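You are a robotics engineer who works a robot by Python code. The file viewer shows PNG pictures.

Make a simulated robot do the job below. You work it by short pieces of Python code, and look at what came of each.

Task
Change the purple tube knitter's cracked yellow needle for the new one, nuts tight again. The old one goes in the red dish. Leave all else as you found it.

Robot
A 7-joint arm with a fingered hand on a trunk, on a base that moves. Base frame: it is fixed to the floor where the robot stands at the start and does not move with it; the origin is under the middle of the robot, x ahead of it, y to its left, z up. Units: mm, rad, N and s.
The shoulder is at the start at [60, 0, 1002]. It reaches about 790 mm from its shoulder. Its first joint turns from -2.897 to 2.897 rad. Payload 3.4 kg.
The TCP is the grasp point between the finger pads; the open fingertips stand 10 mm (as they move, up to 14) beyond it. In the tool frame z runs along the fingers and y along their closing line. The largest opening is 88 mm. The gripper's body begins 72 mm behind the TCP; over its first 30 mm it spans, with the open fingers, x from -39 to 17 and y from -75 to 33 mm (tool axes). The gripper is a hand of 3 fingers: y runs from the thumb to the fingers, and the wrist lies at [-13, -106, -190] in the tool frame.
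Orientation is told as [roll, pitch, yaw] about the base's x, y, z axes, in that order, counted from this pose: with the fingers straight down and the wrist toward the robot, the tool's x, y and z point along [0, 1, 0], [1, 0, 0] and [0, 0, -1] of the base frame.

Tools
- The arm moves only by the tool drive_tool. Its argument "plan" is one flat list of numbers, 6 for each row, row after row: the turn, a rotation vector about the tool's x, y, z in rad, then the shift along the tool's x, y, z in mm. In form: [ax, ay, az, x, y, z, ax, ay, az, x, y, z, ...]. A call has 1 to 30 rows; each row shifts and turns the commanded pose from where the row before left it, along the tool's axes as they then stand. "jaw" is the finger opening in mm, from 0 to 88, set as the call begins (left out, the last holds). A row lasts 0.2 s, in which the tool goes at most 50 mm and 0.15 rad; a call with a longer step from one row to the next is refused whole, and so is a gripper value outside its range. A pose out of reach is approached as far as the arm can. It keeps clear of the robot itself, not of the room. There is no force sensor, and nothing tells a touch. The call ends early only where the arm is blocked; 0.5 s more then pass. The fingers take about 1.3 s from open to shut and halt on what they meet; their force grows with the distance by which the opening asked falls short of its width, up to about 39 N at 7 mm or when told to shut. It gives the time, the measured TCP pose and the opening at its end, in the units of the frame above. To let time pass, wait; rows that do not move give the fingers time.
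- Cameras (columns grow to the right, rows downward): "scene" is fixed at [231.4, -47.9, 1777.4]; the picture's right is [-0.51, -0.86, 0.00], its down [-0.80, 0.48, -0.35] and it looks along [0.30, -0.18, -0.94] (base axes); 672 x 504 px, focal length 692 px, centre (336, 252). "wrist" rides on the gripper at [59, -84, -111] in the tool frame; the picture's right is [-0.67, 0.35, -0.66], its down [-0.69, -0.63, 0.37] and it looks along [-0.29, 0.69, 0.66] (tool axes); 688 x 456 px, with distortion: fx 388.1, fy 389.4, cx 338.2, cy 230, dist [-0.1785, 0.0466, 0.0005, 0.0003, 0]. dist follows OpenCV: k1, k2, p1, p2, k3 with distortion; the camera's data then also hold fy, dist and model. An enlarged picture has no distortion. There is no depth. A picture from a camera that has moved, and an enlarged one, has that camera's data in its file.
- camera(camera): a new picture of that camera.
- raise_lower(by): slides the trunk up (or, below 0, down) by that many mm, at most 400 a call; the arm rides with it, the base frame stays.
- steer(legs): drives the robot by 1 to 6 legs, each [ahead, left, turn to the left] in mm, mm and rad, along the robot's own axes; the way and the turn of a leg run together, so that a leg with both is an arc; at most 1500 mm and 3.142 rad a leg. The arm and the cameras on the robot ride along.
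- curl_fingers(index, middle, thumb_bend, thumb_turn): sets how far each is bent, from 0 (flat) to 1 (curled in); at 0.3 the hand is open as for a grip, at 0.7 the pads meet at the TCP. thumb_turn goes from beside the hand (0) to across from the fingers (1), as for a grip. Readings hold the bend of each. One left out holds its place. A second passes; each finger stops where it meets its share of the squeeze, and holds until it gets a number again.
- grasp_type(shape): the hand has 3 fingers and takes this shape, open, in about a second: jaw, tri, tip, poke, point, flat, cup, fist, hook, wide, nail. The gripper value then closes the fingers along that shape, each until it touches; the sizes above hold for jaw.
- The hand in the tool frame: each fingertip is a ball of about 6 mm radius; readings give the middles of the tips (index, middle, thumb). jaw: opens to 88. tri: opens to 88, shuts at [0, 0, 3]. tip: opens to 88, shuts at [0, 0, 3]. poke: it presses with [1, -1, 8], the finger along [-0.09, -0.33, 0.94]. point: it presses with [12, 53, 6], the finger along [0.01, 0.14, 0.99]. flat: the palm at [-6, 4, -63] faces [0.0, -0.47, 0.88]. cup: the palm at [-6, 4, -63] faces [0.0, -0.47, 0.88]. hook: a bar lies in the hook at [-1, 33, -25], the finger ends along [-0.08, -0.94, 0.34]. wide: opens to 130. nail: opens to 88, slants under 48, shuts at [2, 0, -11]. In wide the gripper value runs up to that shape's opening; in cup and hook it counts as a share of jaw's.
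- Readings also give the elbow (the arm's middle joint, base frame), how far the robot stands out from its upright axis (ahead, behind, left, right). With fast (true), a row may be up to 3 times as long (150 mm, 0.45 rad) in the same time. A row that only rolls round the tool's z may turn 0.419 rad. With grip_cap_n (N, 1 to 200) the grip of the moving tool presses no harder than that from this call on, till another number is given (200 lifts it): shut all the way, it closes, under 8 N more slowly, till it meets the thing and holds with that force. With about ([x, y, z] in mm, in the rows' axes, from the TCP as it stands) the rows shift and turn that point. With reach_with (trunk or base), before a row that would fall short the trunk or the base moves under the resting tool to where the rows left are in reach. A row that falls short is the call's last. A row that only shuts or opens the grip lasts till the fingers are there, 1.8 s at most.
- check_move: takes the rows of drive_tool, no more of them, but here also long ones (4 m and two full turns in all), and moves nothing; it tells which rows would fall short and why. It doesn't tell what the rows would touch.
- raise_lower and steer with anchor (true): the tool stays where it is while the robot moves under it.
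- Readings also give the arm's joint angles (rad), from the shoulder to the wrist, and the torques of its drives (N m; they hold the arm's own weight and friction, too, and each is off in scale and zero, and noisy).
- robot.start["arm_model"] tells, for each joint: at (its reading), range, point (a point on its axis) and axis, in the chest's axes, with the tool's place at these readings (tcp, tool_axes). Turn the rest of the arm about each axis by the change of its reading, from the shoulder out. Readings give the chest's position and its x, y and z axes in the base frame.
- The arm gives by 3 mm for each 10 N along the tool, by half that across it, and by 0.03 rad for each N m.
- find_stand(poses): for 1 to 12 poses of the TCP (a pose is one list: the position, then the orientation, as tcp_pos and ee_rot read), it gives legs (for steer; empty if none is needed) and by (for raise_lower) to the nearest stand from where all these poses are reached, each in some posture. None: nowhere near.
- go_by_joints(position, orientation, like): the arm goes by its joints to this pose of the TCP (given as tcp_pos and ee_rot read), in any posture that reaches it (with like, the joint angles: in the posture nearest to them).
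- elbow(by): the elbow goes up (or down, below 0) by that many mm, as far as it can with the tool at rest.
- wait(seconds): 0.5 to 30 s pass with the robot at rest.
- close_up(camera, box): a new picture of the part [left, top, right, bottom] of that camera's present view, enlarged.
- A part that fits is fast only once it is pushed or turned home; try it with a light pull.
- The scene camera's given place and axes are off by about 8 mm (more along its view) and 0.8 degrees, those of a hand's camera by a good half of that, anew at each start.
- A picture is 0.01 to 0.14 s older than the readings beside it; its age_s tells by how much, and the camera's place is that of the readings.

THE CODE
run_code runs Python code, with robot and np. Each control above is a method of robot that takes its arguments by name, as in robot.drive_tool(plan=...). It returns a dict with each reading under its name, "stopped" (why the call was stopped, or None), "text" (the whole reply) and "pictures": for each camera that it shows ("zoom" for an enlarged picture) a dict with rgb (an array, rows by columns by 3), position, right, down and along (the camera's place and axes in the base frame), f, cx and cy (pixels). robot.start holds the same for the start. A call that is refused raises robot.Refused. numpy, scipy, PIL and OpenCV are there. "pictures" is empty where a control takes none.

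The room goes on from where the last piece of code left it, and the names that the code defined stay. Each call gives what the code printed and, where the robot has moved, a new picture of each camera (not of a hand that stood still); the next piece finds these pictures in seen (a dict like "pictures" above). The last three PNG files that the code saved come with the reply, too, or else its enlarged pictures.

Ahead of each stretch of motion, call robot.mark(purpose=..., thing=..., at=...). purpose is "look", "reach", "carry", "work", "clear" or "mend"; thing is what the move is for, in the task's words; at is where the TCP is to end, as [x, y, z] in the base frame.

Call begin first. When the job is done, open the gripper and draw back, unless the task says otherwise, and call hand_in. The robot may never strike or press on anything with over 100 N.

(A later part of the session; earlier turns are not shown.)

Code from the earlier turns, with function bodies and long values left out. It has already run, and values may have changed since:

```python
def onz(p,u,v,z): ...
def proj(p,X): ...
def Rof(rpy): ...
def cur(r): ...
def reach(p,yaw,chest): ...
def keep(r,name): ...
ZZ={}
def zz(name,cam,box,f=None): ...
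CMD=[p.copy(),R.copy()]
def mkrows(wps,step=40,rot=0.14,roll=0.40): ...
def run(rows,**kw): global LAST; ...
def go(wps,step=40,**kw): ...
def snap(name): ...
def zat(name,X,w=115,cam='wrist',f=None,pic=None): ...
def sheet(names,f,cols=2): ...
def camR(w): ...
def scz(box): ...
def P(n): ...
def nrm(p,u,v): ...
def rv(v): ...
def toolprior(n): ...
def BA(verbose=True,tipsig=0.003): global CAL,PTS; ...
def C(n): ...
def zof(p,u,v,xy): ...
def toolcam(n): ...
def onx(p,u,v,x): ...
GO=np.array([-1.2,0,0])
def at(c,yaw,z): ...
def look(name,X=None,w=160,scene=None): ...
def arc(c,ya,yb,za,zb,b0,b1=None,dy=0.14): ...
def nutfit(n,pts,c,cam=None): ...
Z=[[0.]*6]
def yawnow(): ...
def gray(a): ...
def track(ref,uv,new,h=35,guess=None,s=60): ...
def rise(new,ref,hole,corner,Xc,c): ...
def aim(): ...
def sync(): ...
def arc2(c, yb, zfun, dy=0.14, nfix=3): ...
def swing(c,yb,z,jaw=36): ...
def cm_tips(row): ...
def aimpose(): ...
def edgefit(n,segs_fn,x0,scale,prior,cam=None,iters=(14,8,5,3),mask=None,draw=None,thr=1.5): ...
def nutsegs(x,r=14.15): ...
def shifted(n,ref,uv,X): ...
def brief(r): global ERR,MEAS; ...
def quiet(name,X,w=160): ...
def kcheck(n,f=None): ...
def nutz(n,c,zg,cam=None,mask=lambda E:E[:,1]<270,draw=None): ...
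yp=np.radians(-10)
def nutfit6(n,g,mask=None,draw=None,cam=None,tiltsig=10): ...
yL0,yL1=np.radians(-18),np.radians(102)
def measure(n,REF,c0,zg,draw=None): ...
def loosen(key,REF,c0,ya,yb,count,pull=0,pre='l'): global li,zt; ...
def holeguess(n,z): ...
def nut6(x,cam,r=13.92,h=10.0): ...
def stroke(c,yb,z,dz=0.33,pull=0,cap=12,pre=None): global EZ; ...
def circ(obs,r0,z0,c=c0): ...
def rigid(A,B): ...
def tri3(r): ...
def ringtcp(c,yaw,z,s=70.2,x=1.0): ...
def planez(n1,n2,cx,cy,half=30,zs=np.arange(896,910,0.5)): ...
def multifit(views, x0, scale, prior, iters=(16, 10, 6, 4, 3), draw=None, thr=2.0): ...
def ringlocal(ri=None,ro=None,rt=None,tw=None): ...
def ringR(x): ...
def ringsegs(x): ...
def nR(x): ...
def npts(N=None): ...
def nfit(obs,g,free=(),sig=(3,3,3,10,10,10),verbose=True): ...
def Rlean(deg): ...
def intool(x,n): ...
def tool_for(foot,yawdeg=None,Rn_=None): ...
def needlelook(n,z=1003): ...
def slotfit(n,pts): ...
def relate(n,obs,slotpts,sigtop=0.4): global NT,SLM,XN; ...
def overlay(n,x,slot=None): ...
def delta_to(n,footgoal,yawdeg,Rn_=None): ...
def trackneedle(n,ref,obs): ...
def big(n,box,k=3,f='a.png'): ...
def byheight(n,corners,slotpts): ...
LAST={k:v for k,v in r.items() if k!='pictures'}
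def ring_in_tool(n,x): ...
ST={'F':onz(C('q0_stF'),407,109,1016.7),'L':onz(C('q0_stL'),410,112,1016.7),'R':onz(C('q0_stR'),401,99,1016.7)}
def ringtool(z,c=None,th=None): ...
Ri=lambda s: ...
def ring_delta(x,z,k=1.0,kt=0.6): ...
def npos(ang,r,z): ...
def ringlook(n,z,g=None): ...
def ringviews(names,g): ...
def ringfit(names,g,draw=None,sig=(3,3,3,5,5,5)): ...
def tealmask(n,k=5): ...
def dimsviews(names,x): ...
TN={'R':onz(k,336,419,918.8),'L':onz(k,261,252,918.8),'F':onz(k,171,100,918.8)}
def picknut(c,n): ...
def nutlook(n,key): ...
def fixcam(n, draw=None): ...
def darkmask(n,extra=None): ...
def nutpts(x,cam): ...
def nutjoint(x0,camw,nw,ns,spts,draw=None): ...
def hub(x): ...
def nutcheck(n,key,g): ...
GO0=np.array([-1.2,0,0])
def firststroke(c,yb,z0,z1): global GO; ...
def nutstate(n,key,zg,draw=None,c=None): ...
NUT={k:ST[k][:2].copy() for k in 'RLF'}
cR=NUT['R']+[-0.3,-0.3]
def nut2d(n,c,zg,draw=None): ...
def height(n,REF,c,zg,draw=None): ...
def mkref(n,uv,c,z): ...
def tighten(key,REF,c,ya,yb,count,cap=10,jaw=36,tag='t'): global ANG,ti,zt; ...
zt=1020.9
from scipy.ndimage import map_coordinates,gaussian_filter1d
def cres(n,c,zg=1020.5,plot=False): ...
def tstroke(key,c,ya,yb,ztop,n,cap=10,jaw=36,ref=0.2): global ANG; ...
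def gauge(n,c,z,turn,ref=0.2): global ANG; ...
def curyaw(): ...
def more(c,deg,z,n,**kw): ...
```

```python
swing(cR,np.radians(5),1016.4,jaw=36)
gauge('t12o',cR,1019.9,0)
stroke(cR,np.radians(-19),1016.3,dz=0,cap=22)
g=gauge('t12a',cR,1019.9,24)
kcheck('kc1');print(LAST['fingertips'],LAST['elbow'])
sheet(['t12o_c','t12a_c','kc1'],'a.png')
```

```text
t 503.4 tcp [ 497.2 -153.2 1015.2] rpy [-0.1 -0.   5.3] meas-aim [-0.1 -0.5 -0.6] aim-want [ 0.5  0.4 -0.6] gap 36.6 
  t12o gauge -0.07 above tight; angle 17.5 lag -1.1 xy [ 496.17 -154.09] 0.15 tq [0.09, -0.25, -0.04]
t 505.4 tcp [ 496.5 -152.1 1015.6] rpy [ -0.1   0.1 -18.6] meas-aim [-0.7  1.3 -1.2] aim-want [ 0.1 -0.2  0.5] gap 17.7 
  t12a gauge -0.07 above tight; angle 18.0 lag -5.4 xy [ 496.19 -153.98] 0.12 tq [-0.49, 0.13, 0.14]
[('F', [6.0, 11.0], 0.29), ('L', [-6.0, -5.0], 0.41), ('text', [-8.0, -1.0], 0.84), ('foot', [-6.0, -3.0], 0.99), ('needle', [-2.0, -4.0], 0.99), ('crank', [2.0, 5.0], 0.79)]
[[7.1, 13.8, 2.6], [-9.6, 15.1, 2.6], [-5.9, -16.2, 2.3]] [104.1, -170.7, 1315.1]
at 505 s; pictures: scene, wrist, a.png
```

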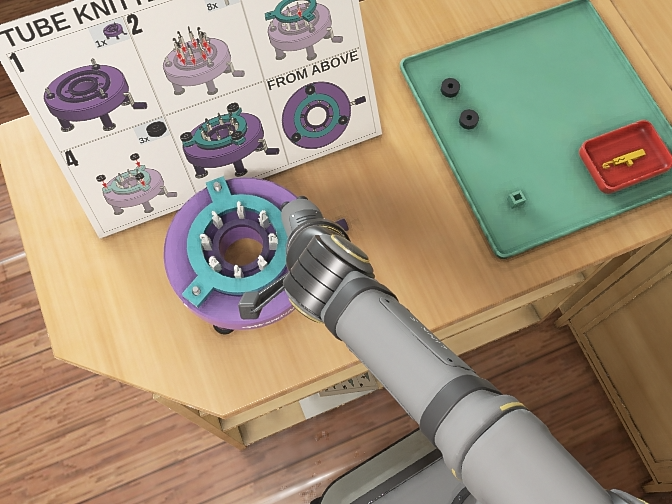

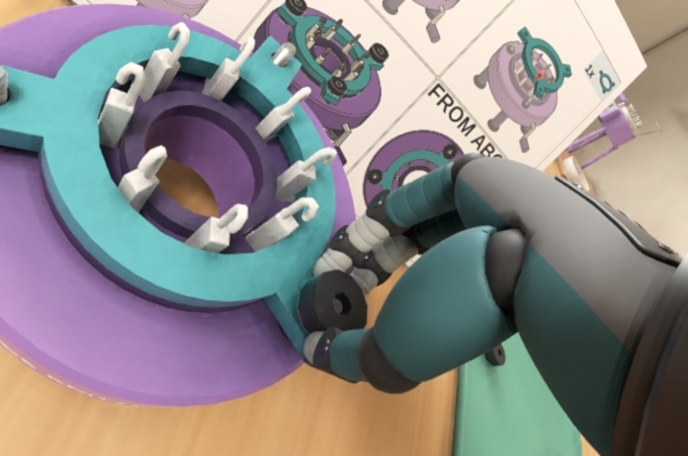

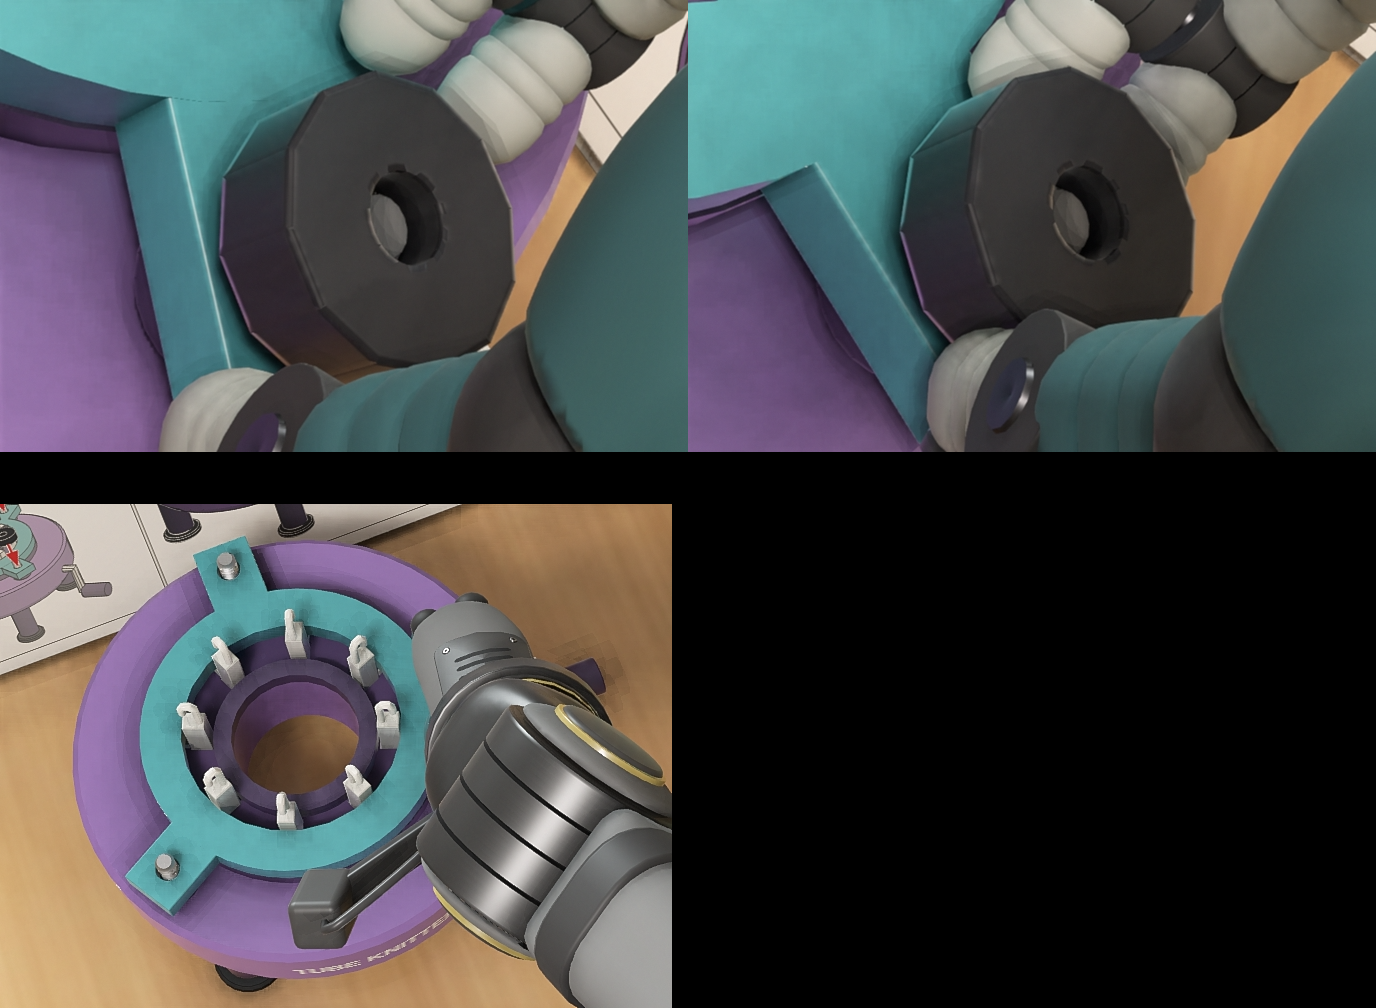

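```python
def rect(n,c,z=1020.0,half=17,N=440,gain=2.2):
    uv,ang,xy,e=nut2d(n,c,z);cam=C(n)
    a=np.linspace(half,-half,N);X,Y=np.meshgrid(a,a,indexing='ij')
    P=np.c_[X.ravel()+xy[0],Y.ravel()+xy[1],np.full(X.size,z)];U=proj(cam,P)
    im=ZZ[n][0]['rgb'].astype(float)
    o=np.stack([map_coordinates(im[...,k],[U[:,1],U[:,0]],order=1).reshape(N,N) for k in range(3)],-1)
    return np.clip(o*gain,0,255).astype(np.uint8)
sheet([rect(n,cR,half=9) for n in ['t11b_c','t11c_c','t11d_c','t12o_c','t12a_c','g1_c']],'a.png',cols=3)
```

```text
at 505 s; pictures: a.png
```

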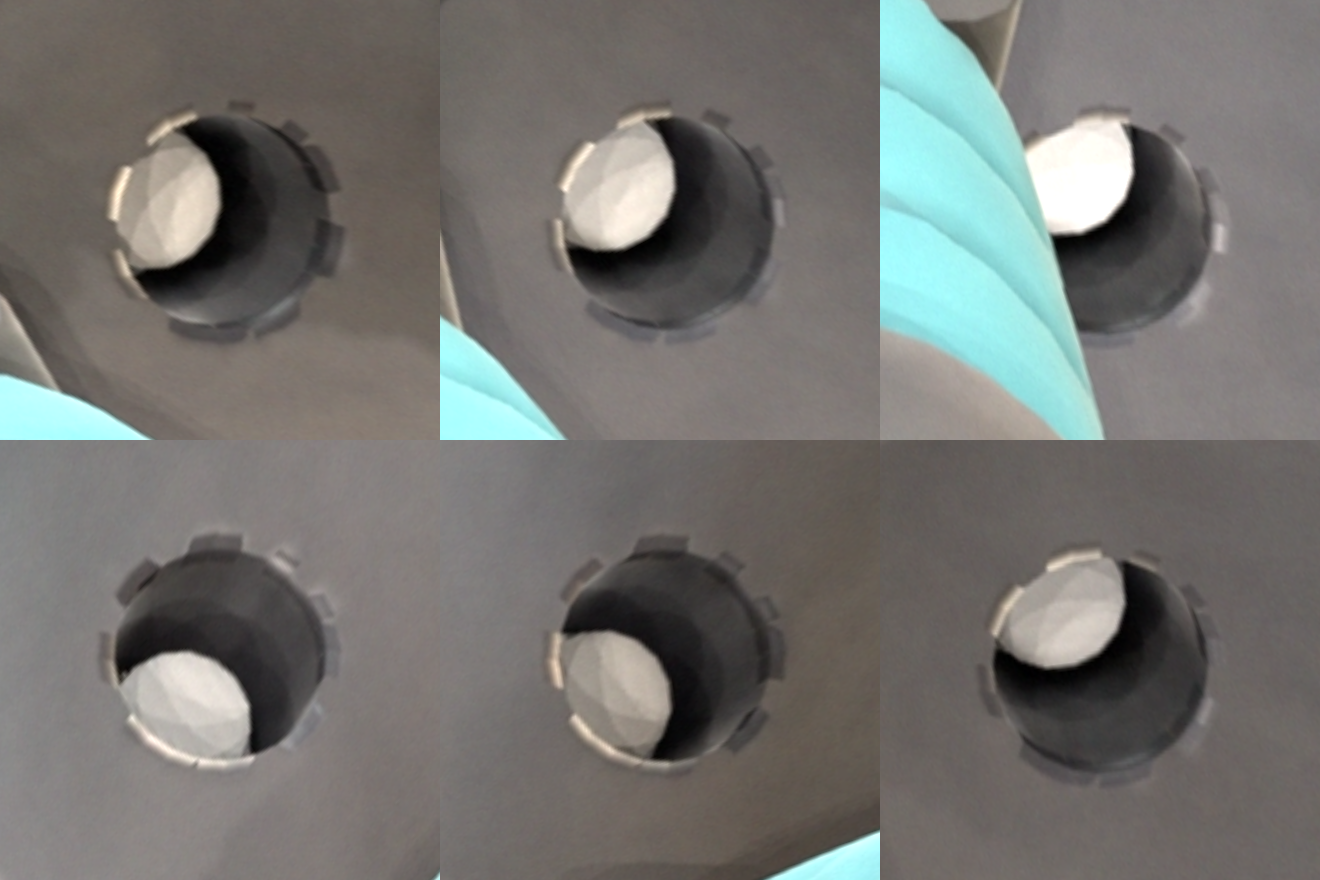

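```python
print(np.degrees(yp),GO,GO0,TN)
c=TN['L'][:2]+np.array([0.4,-0.5])
robot.mark(purpose="clear",thing="right nut",at=[497,-160,1050])
rows,p_,R_=mkrows([(CMD[0]+[0,0,12],CMD[1],12),(np.array([500,-175,1052.]),np.radians(-17),25)])
run(Z+rows,jaw=36)
robot.mark(purpose="reach",thing="second nut",at=[float(c[0]),float(c[1]),914.8])
go([([545,-330,1030],np.radians(-13),45),(at(c,yp,965),yp,40),(at(c,yp,932),yp,17)])
d=snap('m2');zat('m2_c',np.r_[c,915],w=170,pic=d['w'])
D=[];print(nut2d('m2_c',c,918,D),c)
sheet([D[0]],'a.png',cols=1)
```

```text
-10.0 [-1.2  0.   0. ] [-1.2  0.   0. ] {'R': array([ 523.87, -457.37,  918.8 ]), 'L': array([ 581.32, -470.34,  918.8 ]), 'F': array([ 639.02, -476.94,  918.8 ])}
t 507.7 tcp [ 499.5 -174.8 1052.1] rpy [ -0.2  -0.  -17. ] meas-aim [-0.7  0.5  0.6] aim-want [ 0.2 -0.3 -0.5] gap 36.8 
t 510.3 tcp [ 582.2 -468.7  930.5] rpy [  0.  -0. -10.] meas-aim [ 0.4  1.  -1.5] aim-want [-0.2 -0.   0. ] gap 36.9 
(array([380.51, 217.82]), np.float64(27.28873273755617), array([ 581.32, -470.45]), np.float64(0.11)) [ 581.72 -470.84]
at 510 s; pictures: scene, wrist, a.png
```

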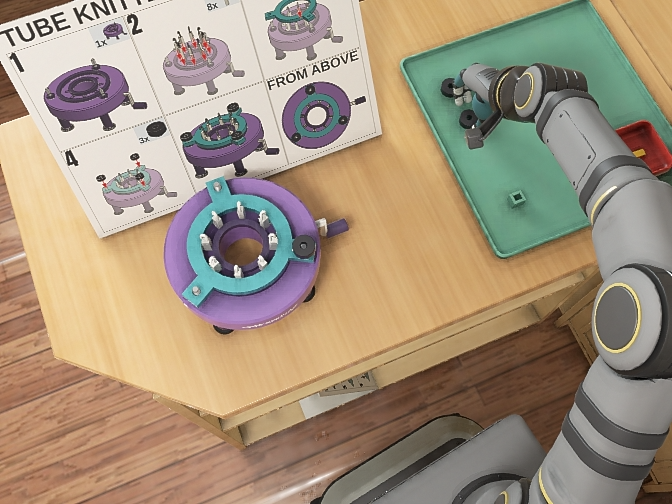

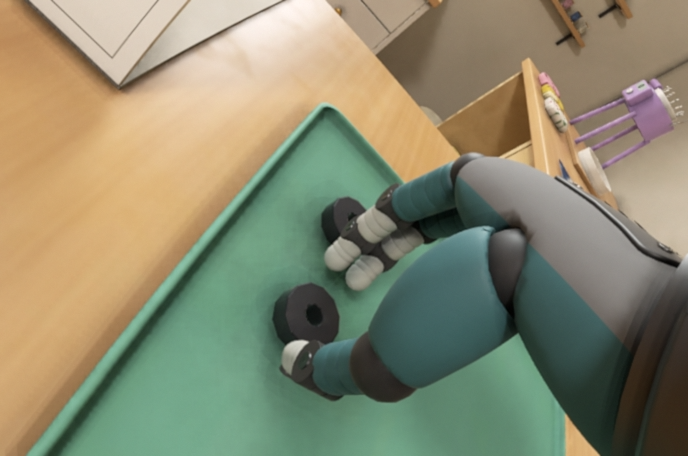

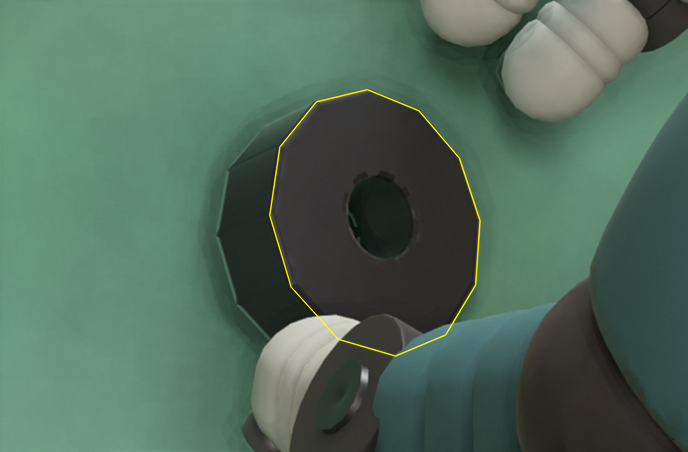

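```python
kcheck('kc2')
c=np.array([581.4,-470.6])
picknut(c,'m')
d=snap('m2g');zat('m2g_c',np.r_[c,913],w=170,pic=d['w'])
D=[];p,R=toolprior('m2g');x,e=nutfit6('m2g_c',np.r_[c,918],mask=lambda E:E[:,1]<250,draw=D);print('nut',x,e,'in tool',R.T@(x[:3]-p))
u=nut2d('m2g_c',c,918);print(u, 'in tool at z918',R.T@(np.r_[u[2],918]-p))
sheet([D[0],'kc2'],'a.png')
```

```text
[('F', [6.0, 11.0], 0.3), ('L', [-6.0, -5.0], 0.41), ('text', [-8.0, -1.0], 0.97), ('foot', [-6.0, -3.0], 0.99), ('needle', [-2.0, -4.0], 0.99), ('crank', [1.0, 5.0], 0.99)]
t 511.4 tcp [ 582.1 -470.4  915.2] rpy [ -0.   -0.1 -10. ] meas-aim [ 0.7 -0.7  0.3] aim-want [-0.2 -0.3  0.1] gap 37.1 
t 512.8 tcp [ 582.1 -470.1  914.9] rpy [  0.   -0.1 -10. ] meas-aim [ 0.6 -0.8 -0.5] aim-want [0.1 0.3 0.6] gap 22.3 
[[4.7, 15.5, 3.2], [-9.5, 15.6, 3.8], [0.7, -17.0, 2.4]]
nut [ 584.5  -472.46  916.85   27.54   -0.73    0.12] 0.08 in tool [-1.85  2.8  -1.9 ]
(array([405.25, 202.49]), np.float64(27.51808395943181), array([ 583.58, -471.83]), np.float64(0.04)) in tool at z918 [-1.4   1.78 -3.05]
at 513 s; pictures: scene, wrist, a.png
```

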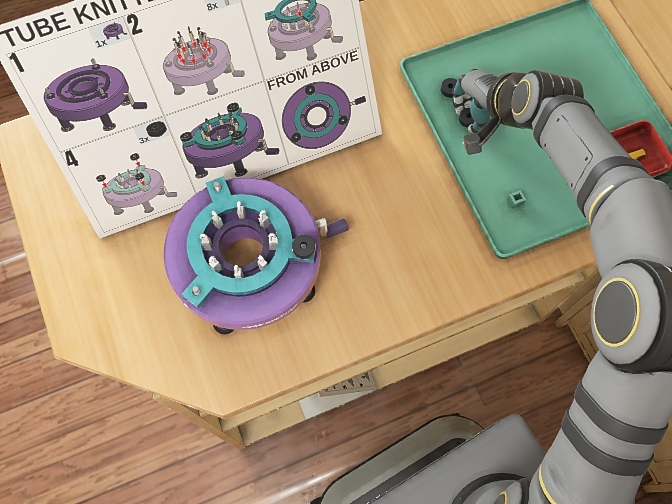

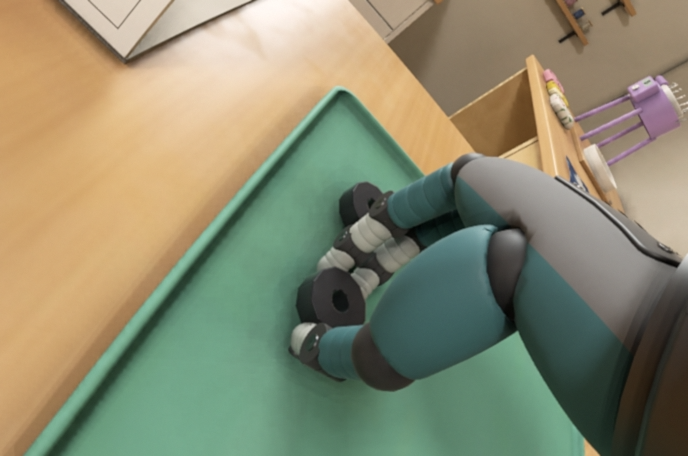

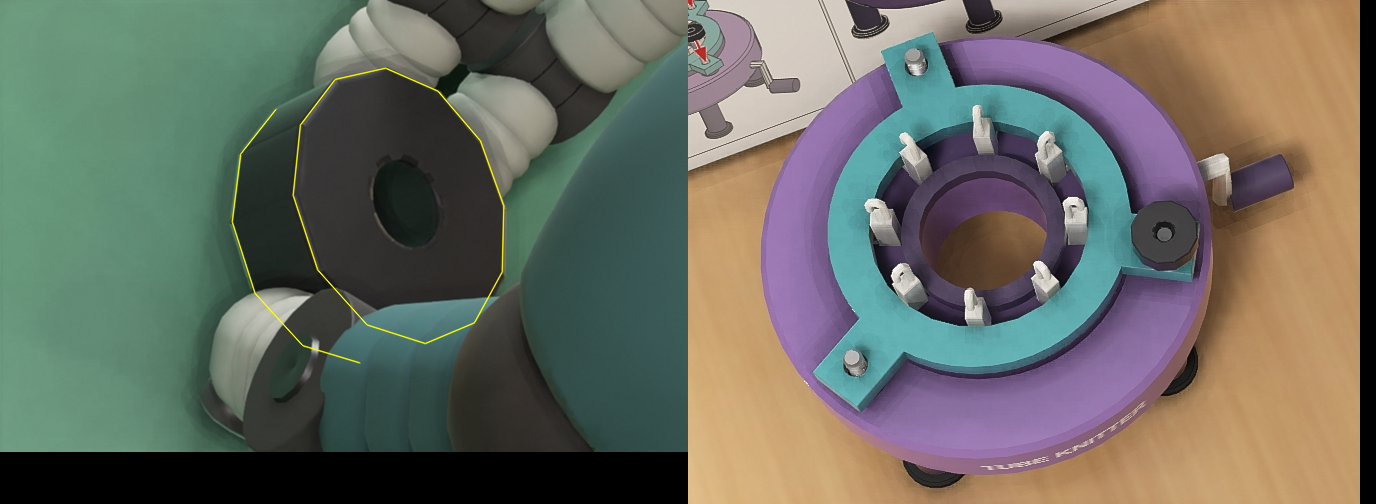

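```python
print(ST)
gL=np.array([-1.4,1.6,-3.1])
def over(key,g,yaw,z):
    p=np.r_[ST[key][:2],z]-Rof([0,0,yaw])@np.r_[g[:2],0];return p
pL=over('L',gL,yL1,1035)
robot.mark(purpose="carry",thing="second nut",at=[float(pL[0]),float(pL[1]),1021.5])
go([(CMD[0]+[0,0,16],yp,8),([570,-440,990],np.radians(0),35),([520,-300,1060],np.radians(30),45),([500,-120,1064],np.radians(75),45),(pL+[-2,-6,22],yL1,30),(pL,yL1,11)])
x=nutcheck('m2h','L',gL)
```

```text
{'F': array([ 622.17, -102.4 , 1016.7 ]), 'L': array([ 514.72,  -20.18, 1016.7 ]), 'R': array([ 497.09, -153.99, 1016.7 ])}
t 517.5 tcp [ 514.2  -21.9 1034.2] rpy [  0.1  -0.1 101.8] meas-aim [ 0.2  0.3 -1.1] aim-want [ 0.3 -0.1  0.4] gap 21.2 
  cam shift [-0.49 -0.26 -0.02] 0.04
nut [ 515.54  -21.22 1038.52   20.33   -0.57    2.04] 0.11 in tool [-2.    0.55 -4.3 ] | hub-stud [ 0.3  -1.19  7.33] at grip height [ 0.78 -0.11  6.13]
at 518 s; pictures: scene, wrist, a.png
```

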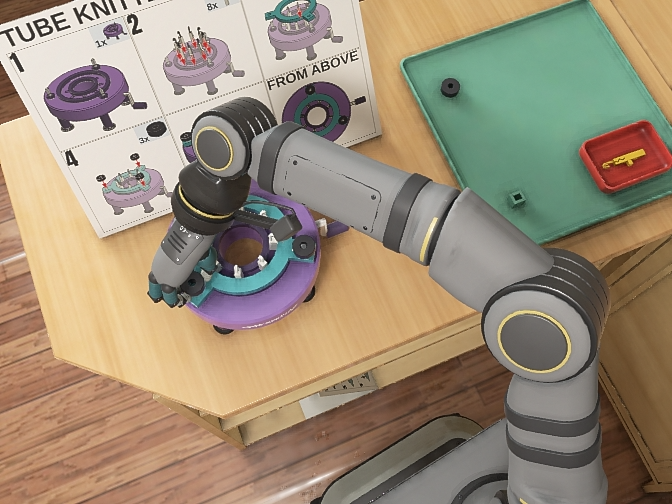

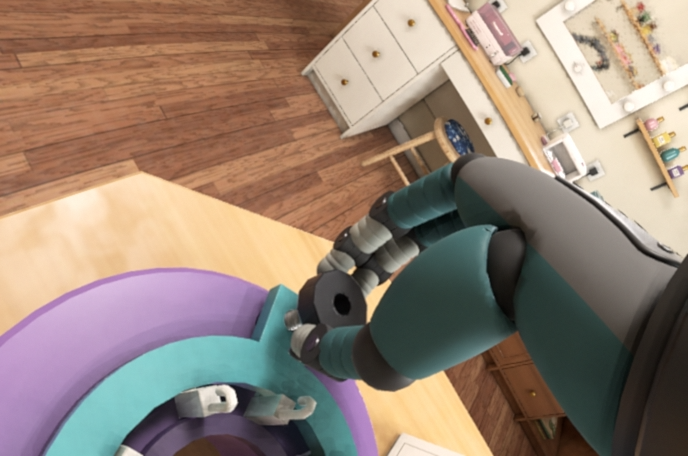

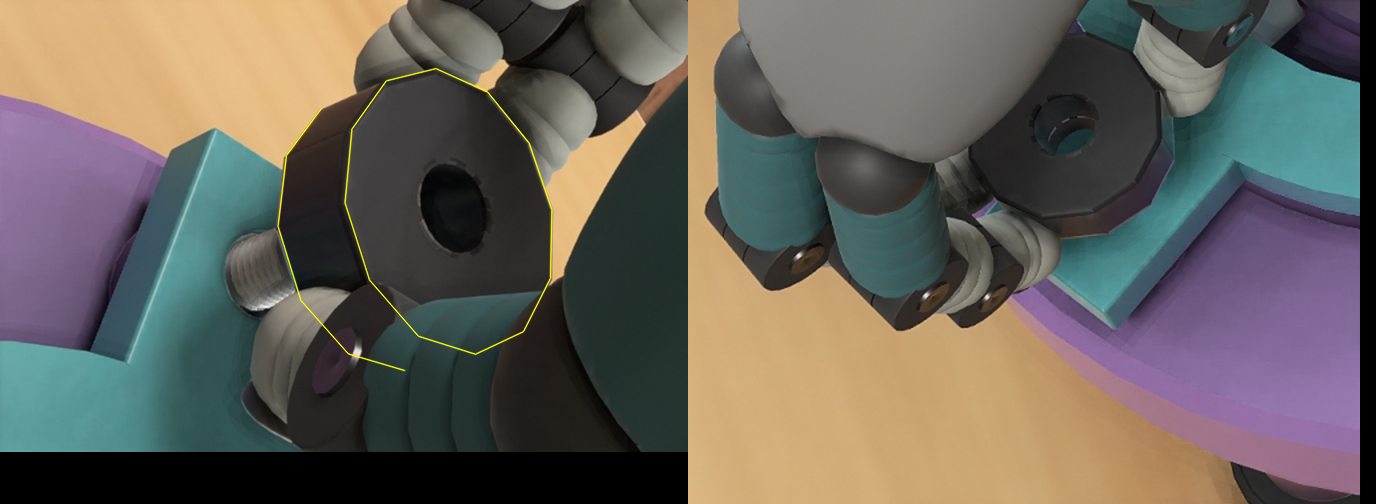

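```python
cs=C('m2h_s');cw=fixcam('m2h_c')
def both(n,x0):
    cs=C(n+'_s');cw=fixcam(n+'_c');dd=[]
    x,e=multifit([(n+'_s',cs,lambda y:nutsegs([y[0],y[1],y[2],y[3]],r=14.05),lambda E:(E[:,0]>330)|(E[:,1]>150)),(n+'_c',cw,lambda y:nutsegs([y[0],y[1],y[2],y[3]],r=14.05),lambda E:E[:,1]<275)],list(x0[:4]),[1,1,1,5],lambda y:(y[:3]-x0[:3])/5,iters=(14,8,5,3),draw=dd,thr=1.5)
    return x,e,dd
xb,e,dd=both('m2h',x);print(xb,e,xb[:2]-ST['L'][:2])
print(onz(cs,376,125,1037.5)-ST['L'])
print('stud in scene now',onz(C('kc2'),166,357,1016.7), proj(C('kc2'),ST['L']),proj(C('kc2'),ST['F']))
sheet(dd,'a.png')
```

```text
cam shift [-0.49 -0.26 -0.02] 0.04
  cam shift [-0.49 -0.26 -0.02] 0.04
[ 516.15  -20.87 1038.09   18.98] 0.24 [ 1.43 -0.69]
[ 1.1  -1.02 20.8 ]
stud in scene now [ 514.67  -21.18 1016.7 ] [[163.7  358.12]] [[223.46  55.  ]]
at 518 s; pictures: a.png
```

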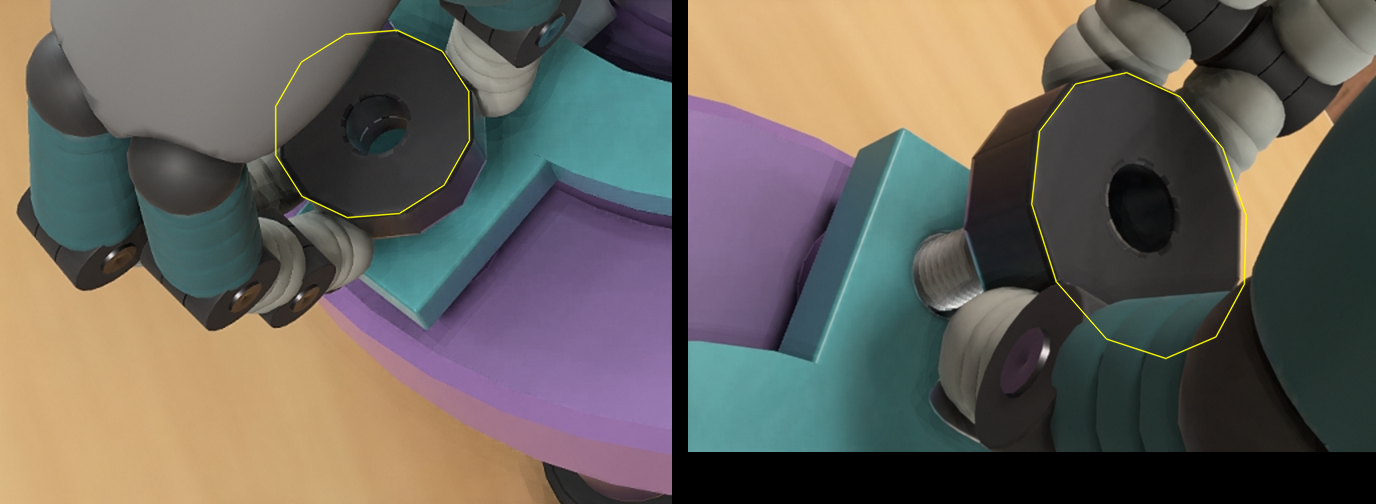

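```python
p0=CMD[0].copy()
go([(np.r_[p0[:2]+[-0.7,-0.2],1030],CMD[1],3),(np.r_[p0[:2]+[-0.7,-0.2],1021.8],CMD[1],2.8)])
x=nutcheck('m2i','L',gL);print(LAST['fingertips'],LAST['joint torques'])
```

```text
t 519.1 tcp [ 513.8  -21.1 1021.3] rpy [  0.1  -0.1 101.8] meas-aim [ 0.7  1.1 -0.5] aim-want [-0.2  0.1  0. ] gap 20.0 
  cam shift [-0.61 -0.91 -0.03] 0.02
nut [ 514.93  -20.71 1025.15   19.36   -0.44    0.02] 0.1 in tool [-2.    0.95 -3.88] | hub-stud [ 0.2  -0.64 -6.05] at grip height [ 0.51  0.06 -6.83]
[[4.5, 15.7, 3.1], [-8.5, 15.4, 3.2], [0.7, -17.0, 2.4]] [0.67, -12.15, 2.76, -4.84, 0.09, 0.04, 0.0]
at 519 s; pictures: scene, wrist, a.png
```

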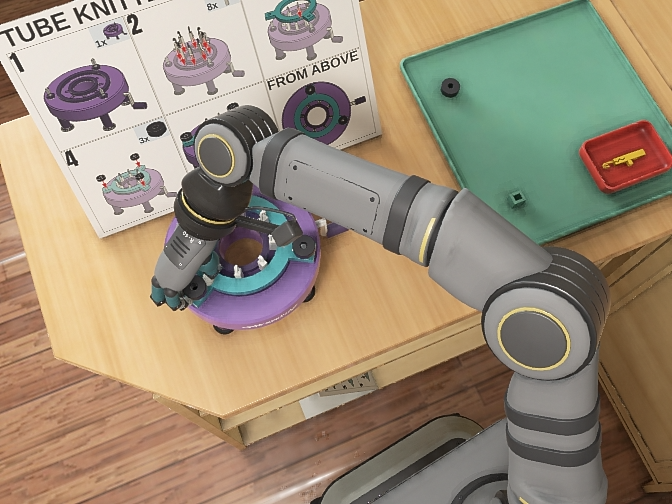

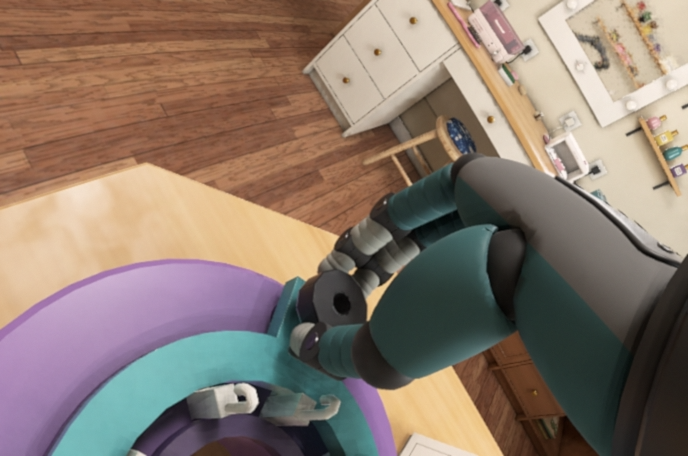

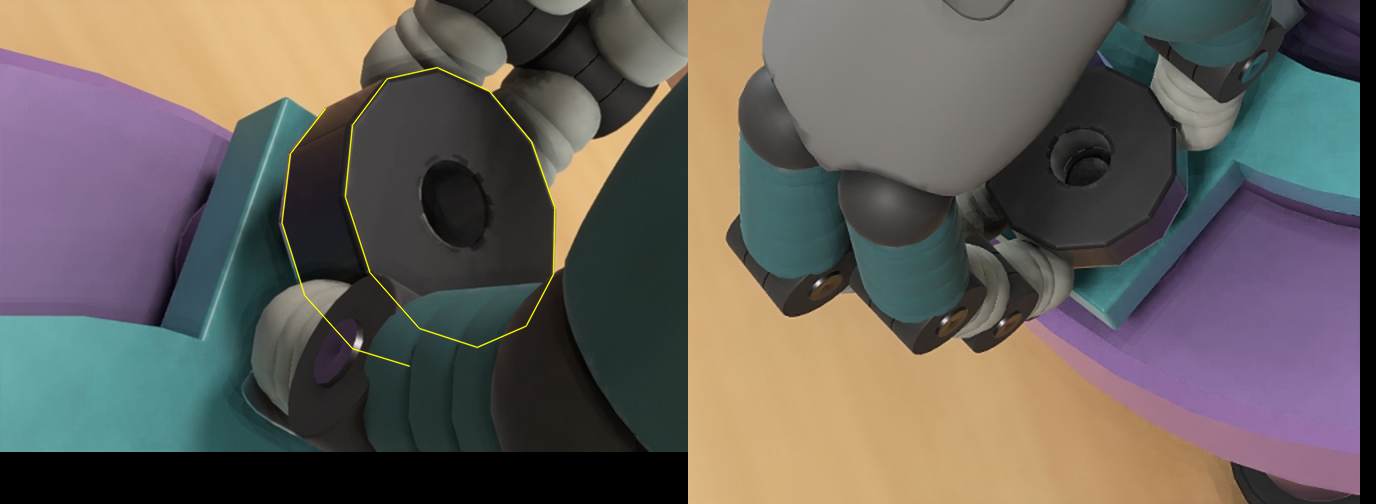

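```python
cL=np.array([514.8,-20.6])
robot.mark(purpose="work",thing="left nut",at=[515.0,-19.5,1016.6])
firststroke(cL,yL0,1018.5,1017.8)
ANG=19.36
g=gauge('u1',cL,1023.3,120)
print(LAST['fingertips']);kcheck('kc1')
sheet(['u1_c','t1_c',rect('u1_c',cL,1023.3,half=9),rect('l1_c',cL,1020,half=9)],'a.png')
```

```text
offset in tool [-2.07  1.22  0.  ]
t 523.4 tcp [ 515.   -18.6 1018.9] rpy [ -0.1  -0.3 -17.8] meas-aim [ 1.5 -0.8  0. ] aim-want [-0.7  0.5  1.1] gap 20.3 
  u1 gauge 3.00 above tight; angle 21.5 lag 2.1 xy [515.09 -20.76] 0.08 tq [0.06, 0.1, 0.06]
[[6.1, 15.1, 3.7], [-9.0, 16.2, 3.6], [0.6, -16.3, 2.1]]
[('F', [6.0, 12.0], 0.29), ('L', [20.0, 20.0], 0.32), ('text', [-19.0, -9.0], 0.49), ('foot', [5.0, -16.0], 0.47), ('needle', [-1.0, -5.0], 0.93), ('crank', [1.0, 6.0], 0.97)]
at 523 s; pictures: scene, wrist, a.png
```

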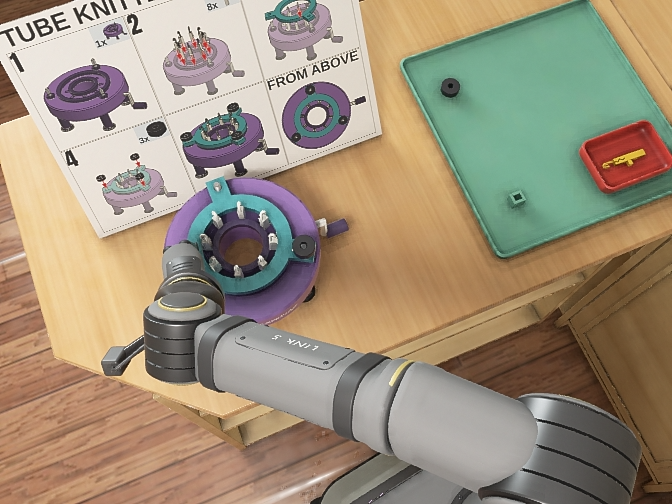

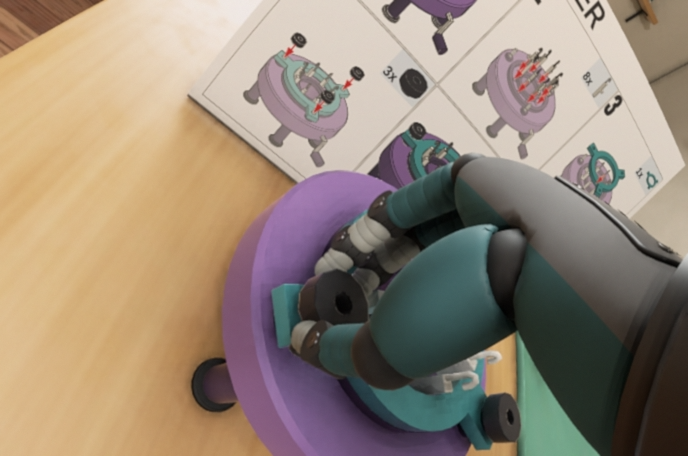

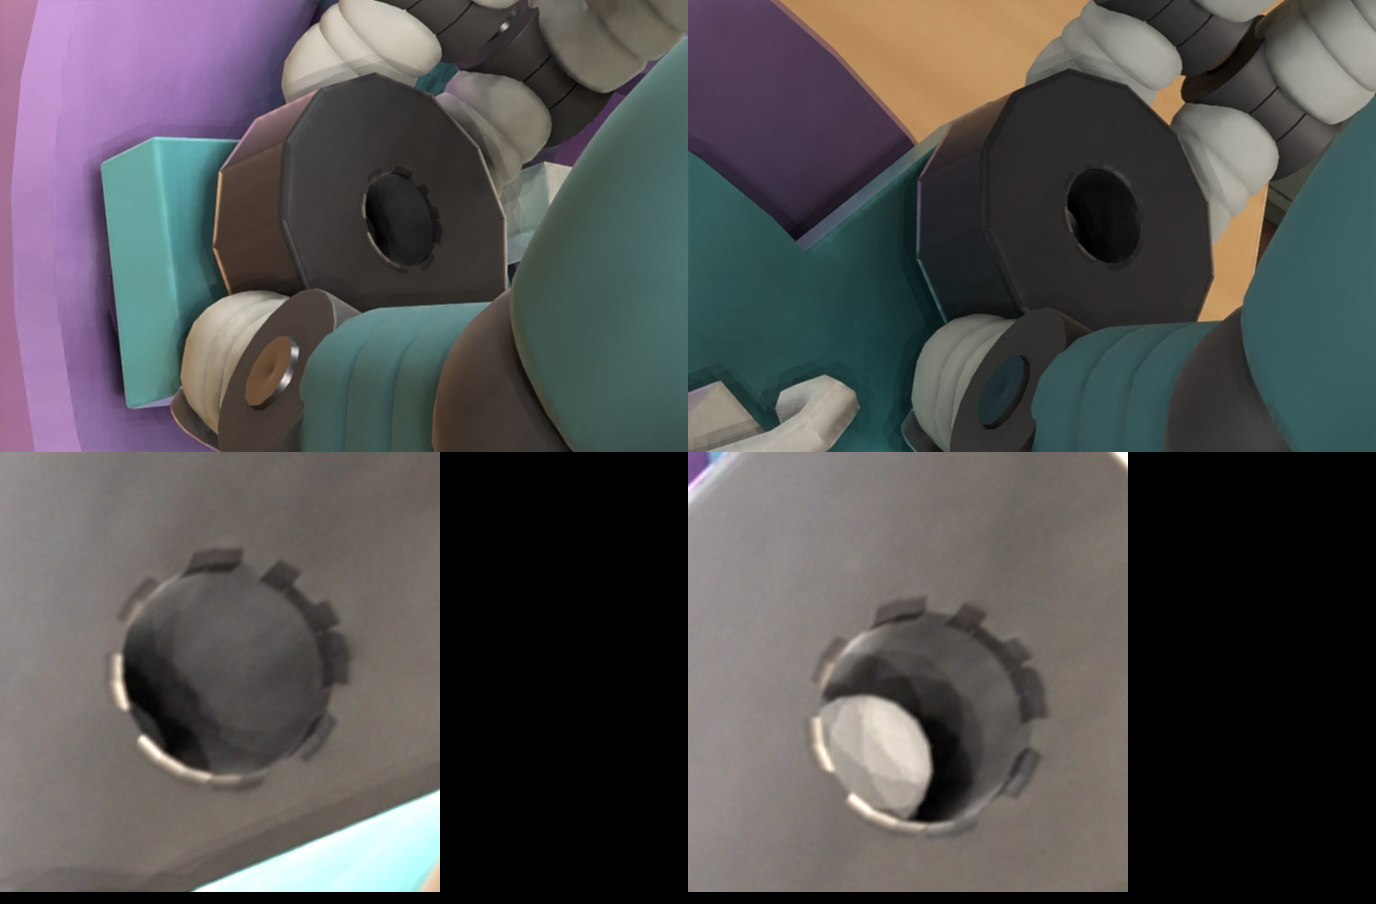

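```python
def strokes(c,ya,yb,count,tag,jaw=36,cap=10,extra=0):
    global zt,ui,REM
    for k in range(count):
        ui+=1;n='%s%d'%(tag,ui);turn=np.degrees(abs(yb-ya));dz=1.25*turn/360*0.95;a0=ANG
        swing(c,ya,zt-3.6,jaw=jaw);stroke(c,yb,zt-3.6,dz=-dz-extra,cap=cap)
        g=gauge(n,c,zt-dz,turn);lag=(ANG-a0+turn+8)%30-8;REM-=turn-lag;zt=1020+REM/360*1.25
        xy=nut2d(n+'_c',c,zt)[2]
        print('  remaining %.0f deg, expected gauge %.2f'%(REM,zt-1020),LAST['fingertips'])
        if np.linalg.norm(xy-c)>3.2 or lag>17:print('  check');break
ui=1;REM=1073;zt=1023.7
strokes(cL,yL1,yL0,1,'u',extra=0.6)
strokes(cL,yL1,yL0,3,'u')
kcheck('kc1')
sheet(['u%d_c'%i for i in range(2,ui+1)],'a.png')
```

```text
t 528.2 tcp [ 513.4  -22.4 1020.2] rpy [ -0.1  -0.2 102.1] meas-aim [ 0.1 -1.1  0.6] aim-want [-0.2 -0.5 -0.5] gap 36.4 
t 532.8 tcp [ 513.6  -19.5 1019.2] rpy [  0.3  -0.4 -18. ] meas-aim [-1.6 -0.6  0.5] aim-want [-0.   0.6 -0.5] gap 20.3 
  u2 gauge 2.66 above tight; angle 26.6 lag 5.1 xy [513.19 -19.44] 0.06 tq [-0.17, -0.69, 0.17]
  remaining 958 deg, expected gauge 3.33 [[5.1, 15.7, 3.1], [-9.3, 15.4, 3.0], [0.0, -16.6, 2.0]]
t 537.8 tcp [ 514.1  -20.1 1020. ] rpy [ -0.    0.  102.1] meas-aim [0.5 1.2 0.1] aim-want [ 0.  -0.4  0.1] gap 34.7 
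t 542.4 tcp [ 515.3  -19.2 1021.6] rpy [ -0.3  -0.4 -18.1] meas-aim [0.5 0.1 2.3] aim-want [-0.3  0.1 -0. ] gap 19.1 
  u3 gauge 2.29 above tight; angle 1.4 lag 4.8 xy [514.57 -20.87] 0.05 tq [-0.45, -0.28, 0.12]
  remaining 843 deg, expected gauge 2.93 [[5.2, 15.2, 2.9], [-9.7, 15.2, 3.6], [0.4, -17.7, 2.6]]
t 547.3 tcp [ 513.6  -21.4 1019.5] rpy [ -0.1  -0.  102.1] meas-aim [ 0.3 -1.   0. ] aim-want [-0.3  0.4  0.1] gap 33.8 
t 551.5 tcp [ 513.3  -19.5 1019.7] rpy [  0.2  -0.3 -17.9] meas-aim [-1.9  0.1  0.3] aim-want [ 0.1 -0.1  0.4] gap 21.2 
  u4 gauge 2.00 above tight; angle 8.2 lag 6.8 xy [513.23 -20.28] 0.1 tq [-0.55, -0.62, 0.19]
  remaining 730 deg, expected gauge 2.53 [[4.6, 16.1, 3.1], [-10.0, 15.8, 3.3], [-0.2, -16.2, 2.0]]
t 556.1 tcp [ 513.9  -21.2 1019.9] rpy [ -0.2  -0.  102.1] meas-aim [ 0.2 -0.3  0.9] aim-want [ 0.1 -0.1  0.1] gap 35.4 
t 560.3 tcp [ 514.6  -18.2 1018.9] rpy [  0.   -0.2 -18. ] meas-aim [-1.3  1.6 -0.3] aim-want [ 0.7 -0.3  0.6] gap 19.9 
  u5 gauge 1.80 above tight; angle 28.3 lag 20.1 xy [513.46 -19.21] 0.13 tq [-0.23, -0.22, 0.02]
  remaining 630 deg, expected gauge 2.19 [[5.7, 13.8, 2.4], [-8.6, 16.4, 3.4], [-0.1, -18.0, 3.7]]
  check
[('F', [6.0, 12.0], 0.32), ('L', [20.0, 18.0], 0.3), ('text', [-18.0, -8.0], 0.5), ('foot', [7.0, -18.0], 0.47), ('needle', [-1.0, -5.0], 0.93), ('crank', [1.0, 6.0], 0.97)]
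at 560 s; pictures: scene, wrist, a.png
```

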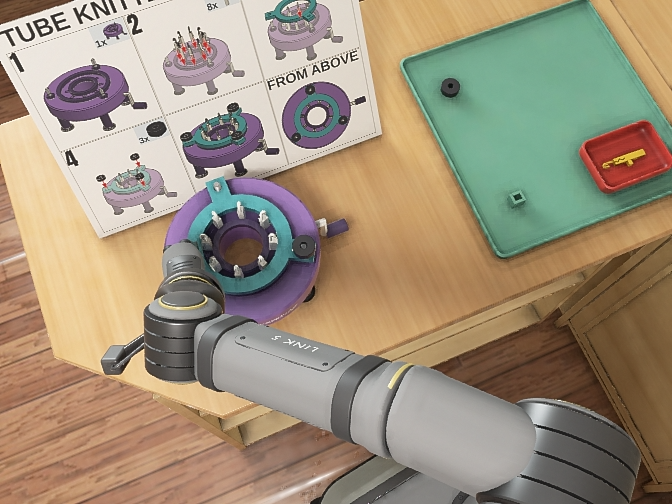

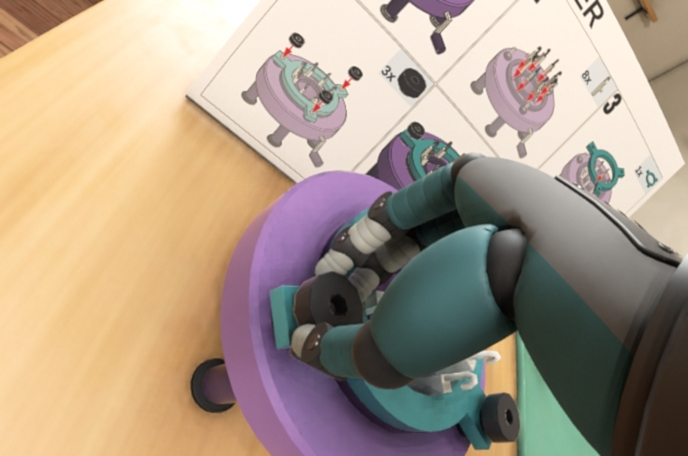

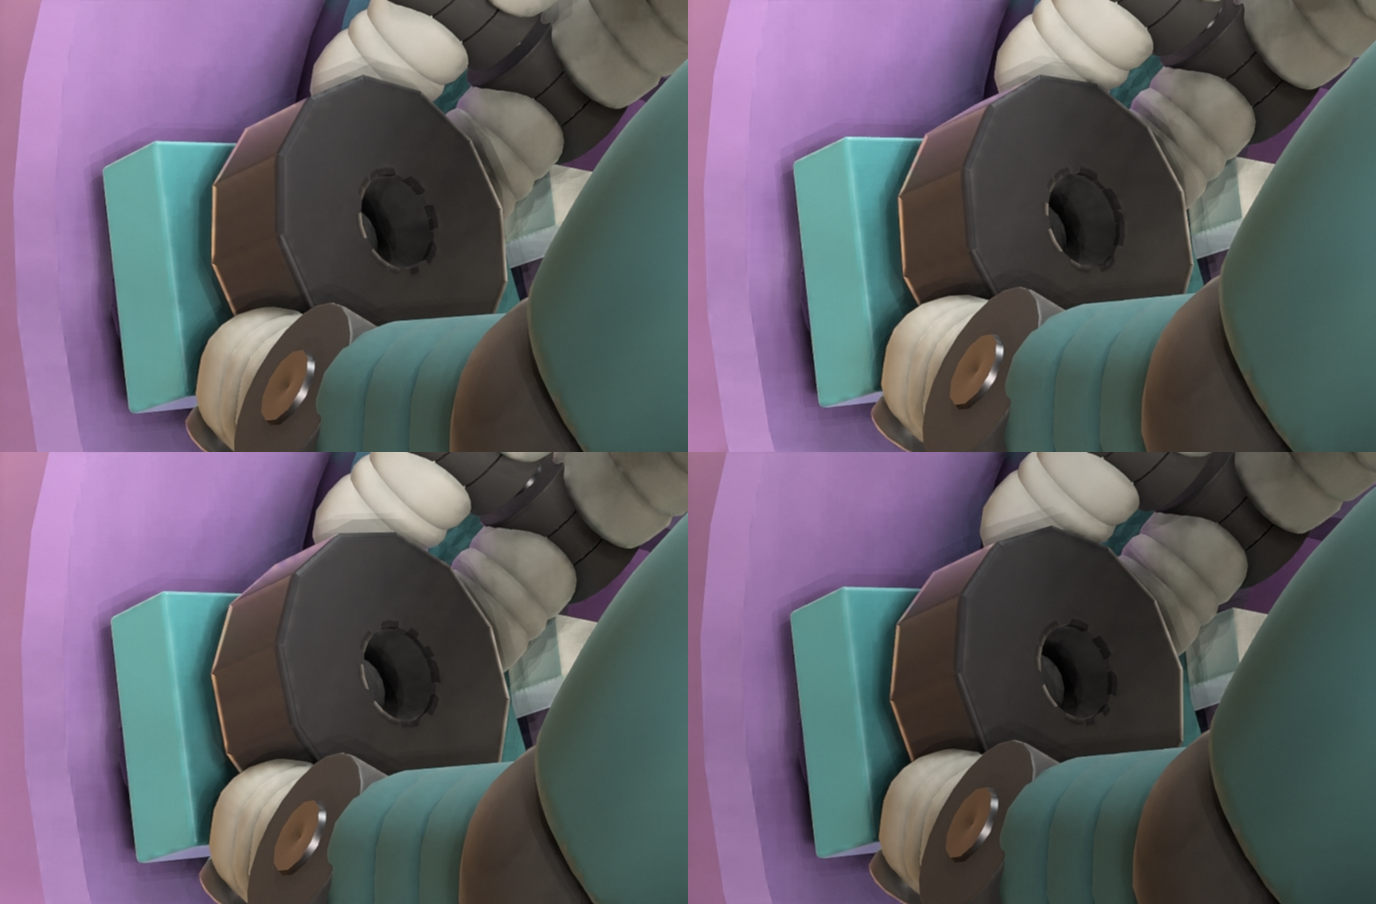

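```python
cL=np.array([514.3,-20.4])
strokes(cL,yL1,yL0,4,'u',cap=12)
kcheck('kc1')
sheet([rect('u%d_c'%i,cL,1021.5,half=8) for i in range(5,ui+1)]+[rect('l1_c',cL,1020,half=8)],'a.png',cols=3)
```

```text
t 565.3 tcp [ 512.6  -19.6 1019.1] rpy [ -0.1  -0.  102. ] meas-aim [0.4 0.8 0.5] aim-want [-0.9  0.2 -0. ] gap 34.7 
t 569.7 tcp [ 514.4  -20.2 1019.2] rpy [  0.1  -0.2 -18.1] meas-aim [-0.8 -1.5  1.1] aim-want [ 0.4  0.6 -0.1] gap 18.1 
  u6 gauge 1.12 above tight; angle 24.6 lag -3.6 xy [513.57 -20.76] 0.01 tq [0.2, -0.37, 0.03]
  remaining 506 deg, expected gauge 1.76 [[3.8, 14.4, 3.4], [-9.7, 15.0, 2.5], [0.3, -17.0, 2.2]]
t 574.4 tcp [ 512.6  -22.1 1016.7] rpy [ -0.1   0.  102.1] meas-aim [ 0.5 -1.1 -1.6] aim-want [-1.1 -0.4  0.2] gap 36.2 
t 579.5 tcp [ 515.5  -18.5 1018.7] rpy [  0.1  -0.2 -18. ] meas-aim [-0.2  0.6  0.5] aim-want [1.  0.2 0.5] gap 18.3 
  u7 gauge 0.79 above tight; angle 0.5 lag 5.9 xy [514.23 -20.4 ] 0.07 tq [-0.33, 0.01, -0.04]
  remaining 392 deg, expected gauge 1.36 [[4.8, 13.9, 4.0], [-8.9, 15.1, 3.4], [1.6, -18.7, 2.3]]
t 584.4 tcp [ 513.1  -21.7 1017. ] rpy [  0.   -0.2 102. ] meas-aim [ 0.4 -1.5 -0.5] aim-want [-0.4  0.4 -0.3] gap 34.2 
t 588.9 tcp [ 514.7  -18.6 1017.3] rpy [  0.1  -0.3 -17.7] meas-aim [-0.3  0.9 -0.3] aim-want [ 0.4 -0.3  0.2] gap 17.7 
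  u8 gauge 0.39 above tight; angle 28.6 lag -1.9 xy [512.72 -20.39] 0.07 tq [-0.83, 0.56, -0.04]
  remaining 270 deg, expected gauge 0.94 [[5.3, 13.8, 3.6], [-9.6, 15.3, 3.0], [0.2, -17.0, 1.7]]
t 593.6 tcp [ 513.5  -21.9 1018.4] rpy [ -0.1  -0.1 102.2] meas-aim [ 1. -1.  1.] aim-want [-0.6 -0.2  0.1] gap 35.0 
t 598.1 tcp [ 513.4  -19.7 1016.7] rpy [ -0.1  -0.4 -17.7] meas-aim [-1.5 -0.8  0. ] aim-want [ 0.2  0.4 -0.2] gap 18.5 
  u9 gauge 0.22 above tight; angle 1.2 lag 2.6 xy [512.2  -19.73] 0.11 tq [-0.58, -0.36, 0.14]
  remaining 153 deg, expected gauge 0.53 [[4.9, 14.7, 3.6], [-9.5, 13.8, 2.5], [-1.4, -16.8, 1.4]]
[('F', [6.0, 13.0], 0.27), ('L', [-7.0, 13.0], 0.31), ('text', [20.0, -6.0], 0.52), ('foot', [12.0, -11.0], 0.46), ('needle', [0.0, -4.0], 0.92), ('crank', [2.0, 4.0], 0.97)]
at 598 s; pictures: scene, wrist, a.png
```

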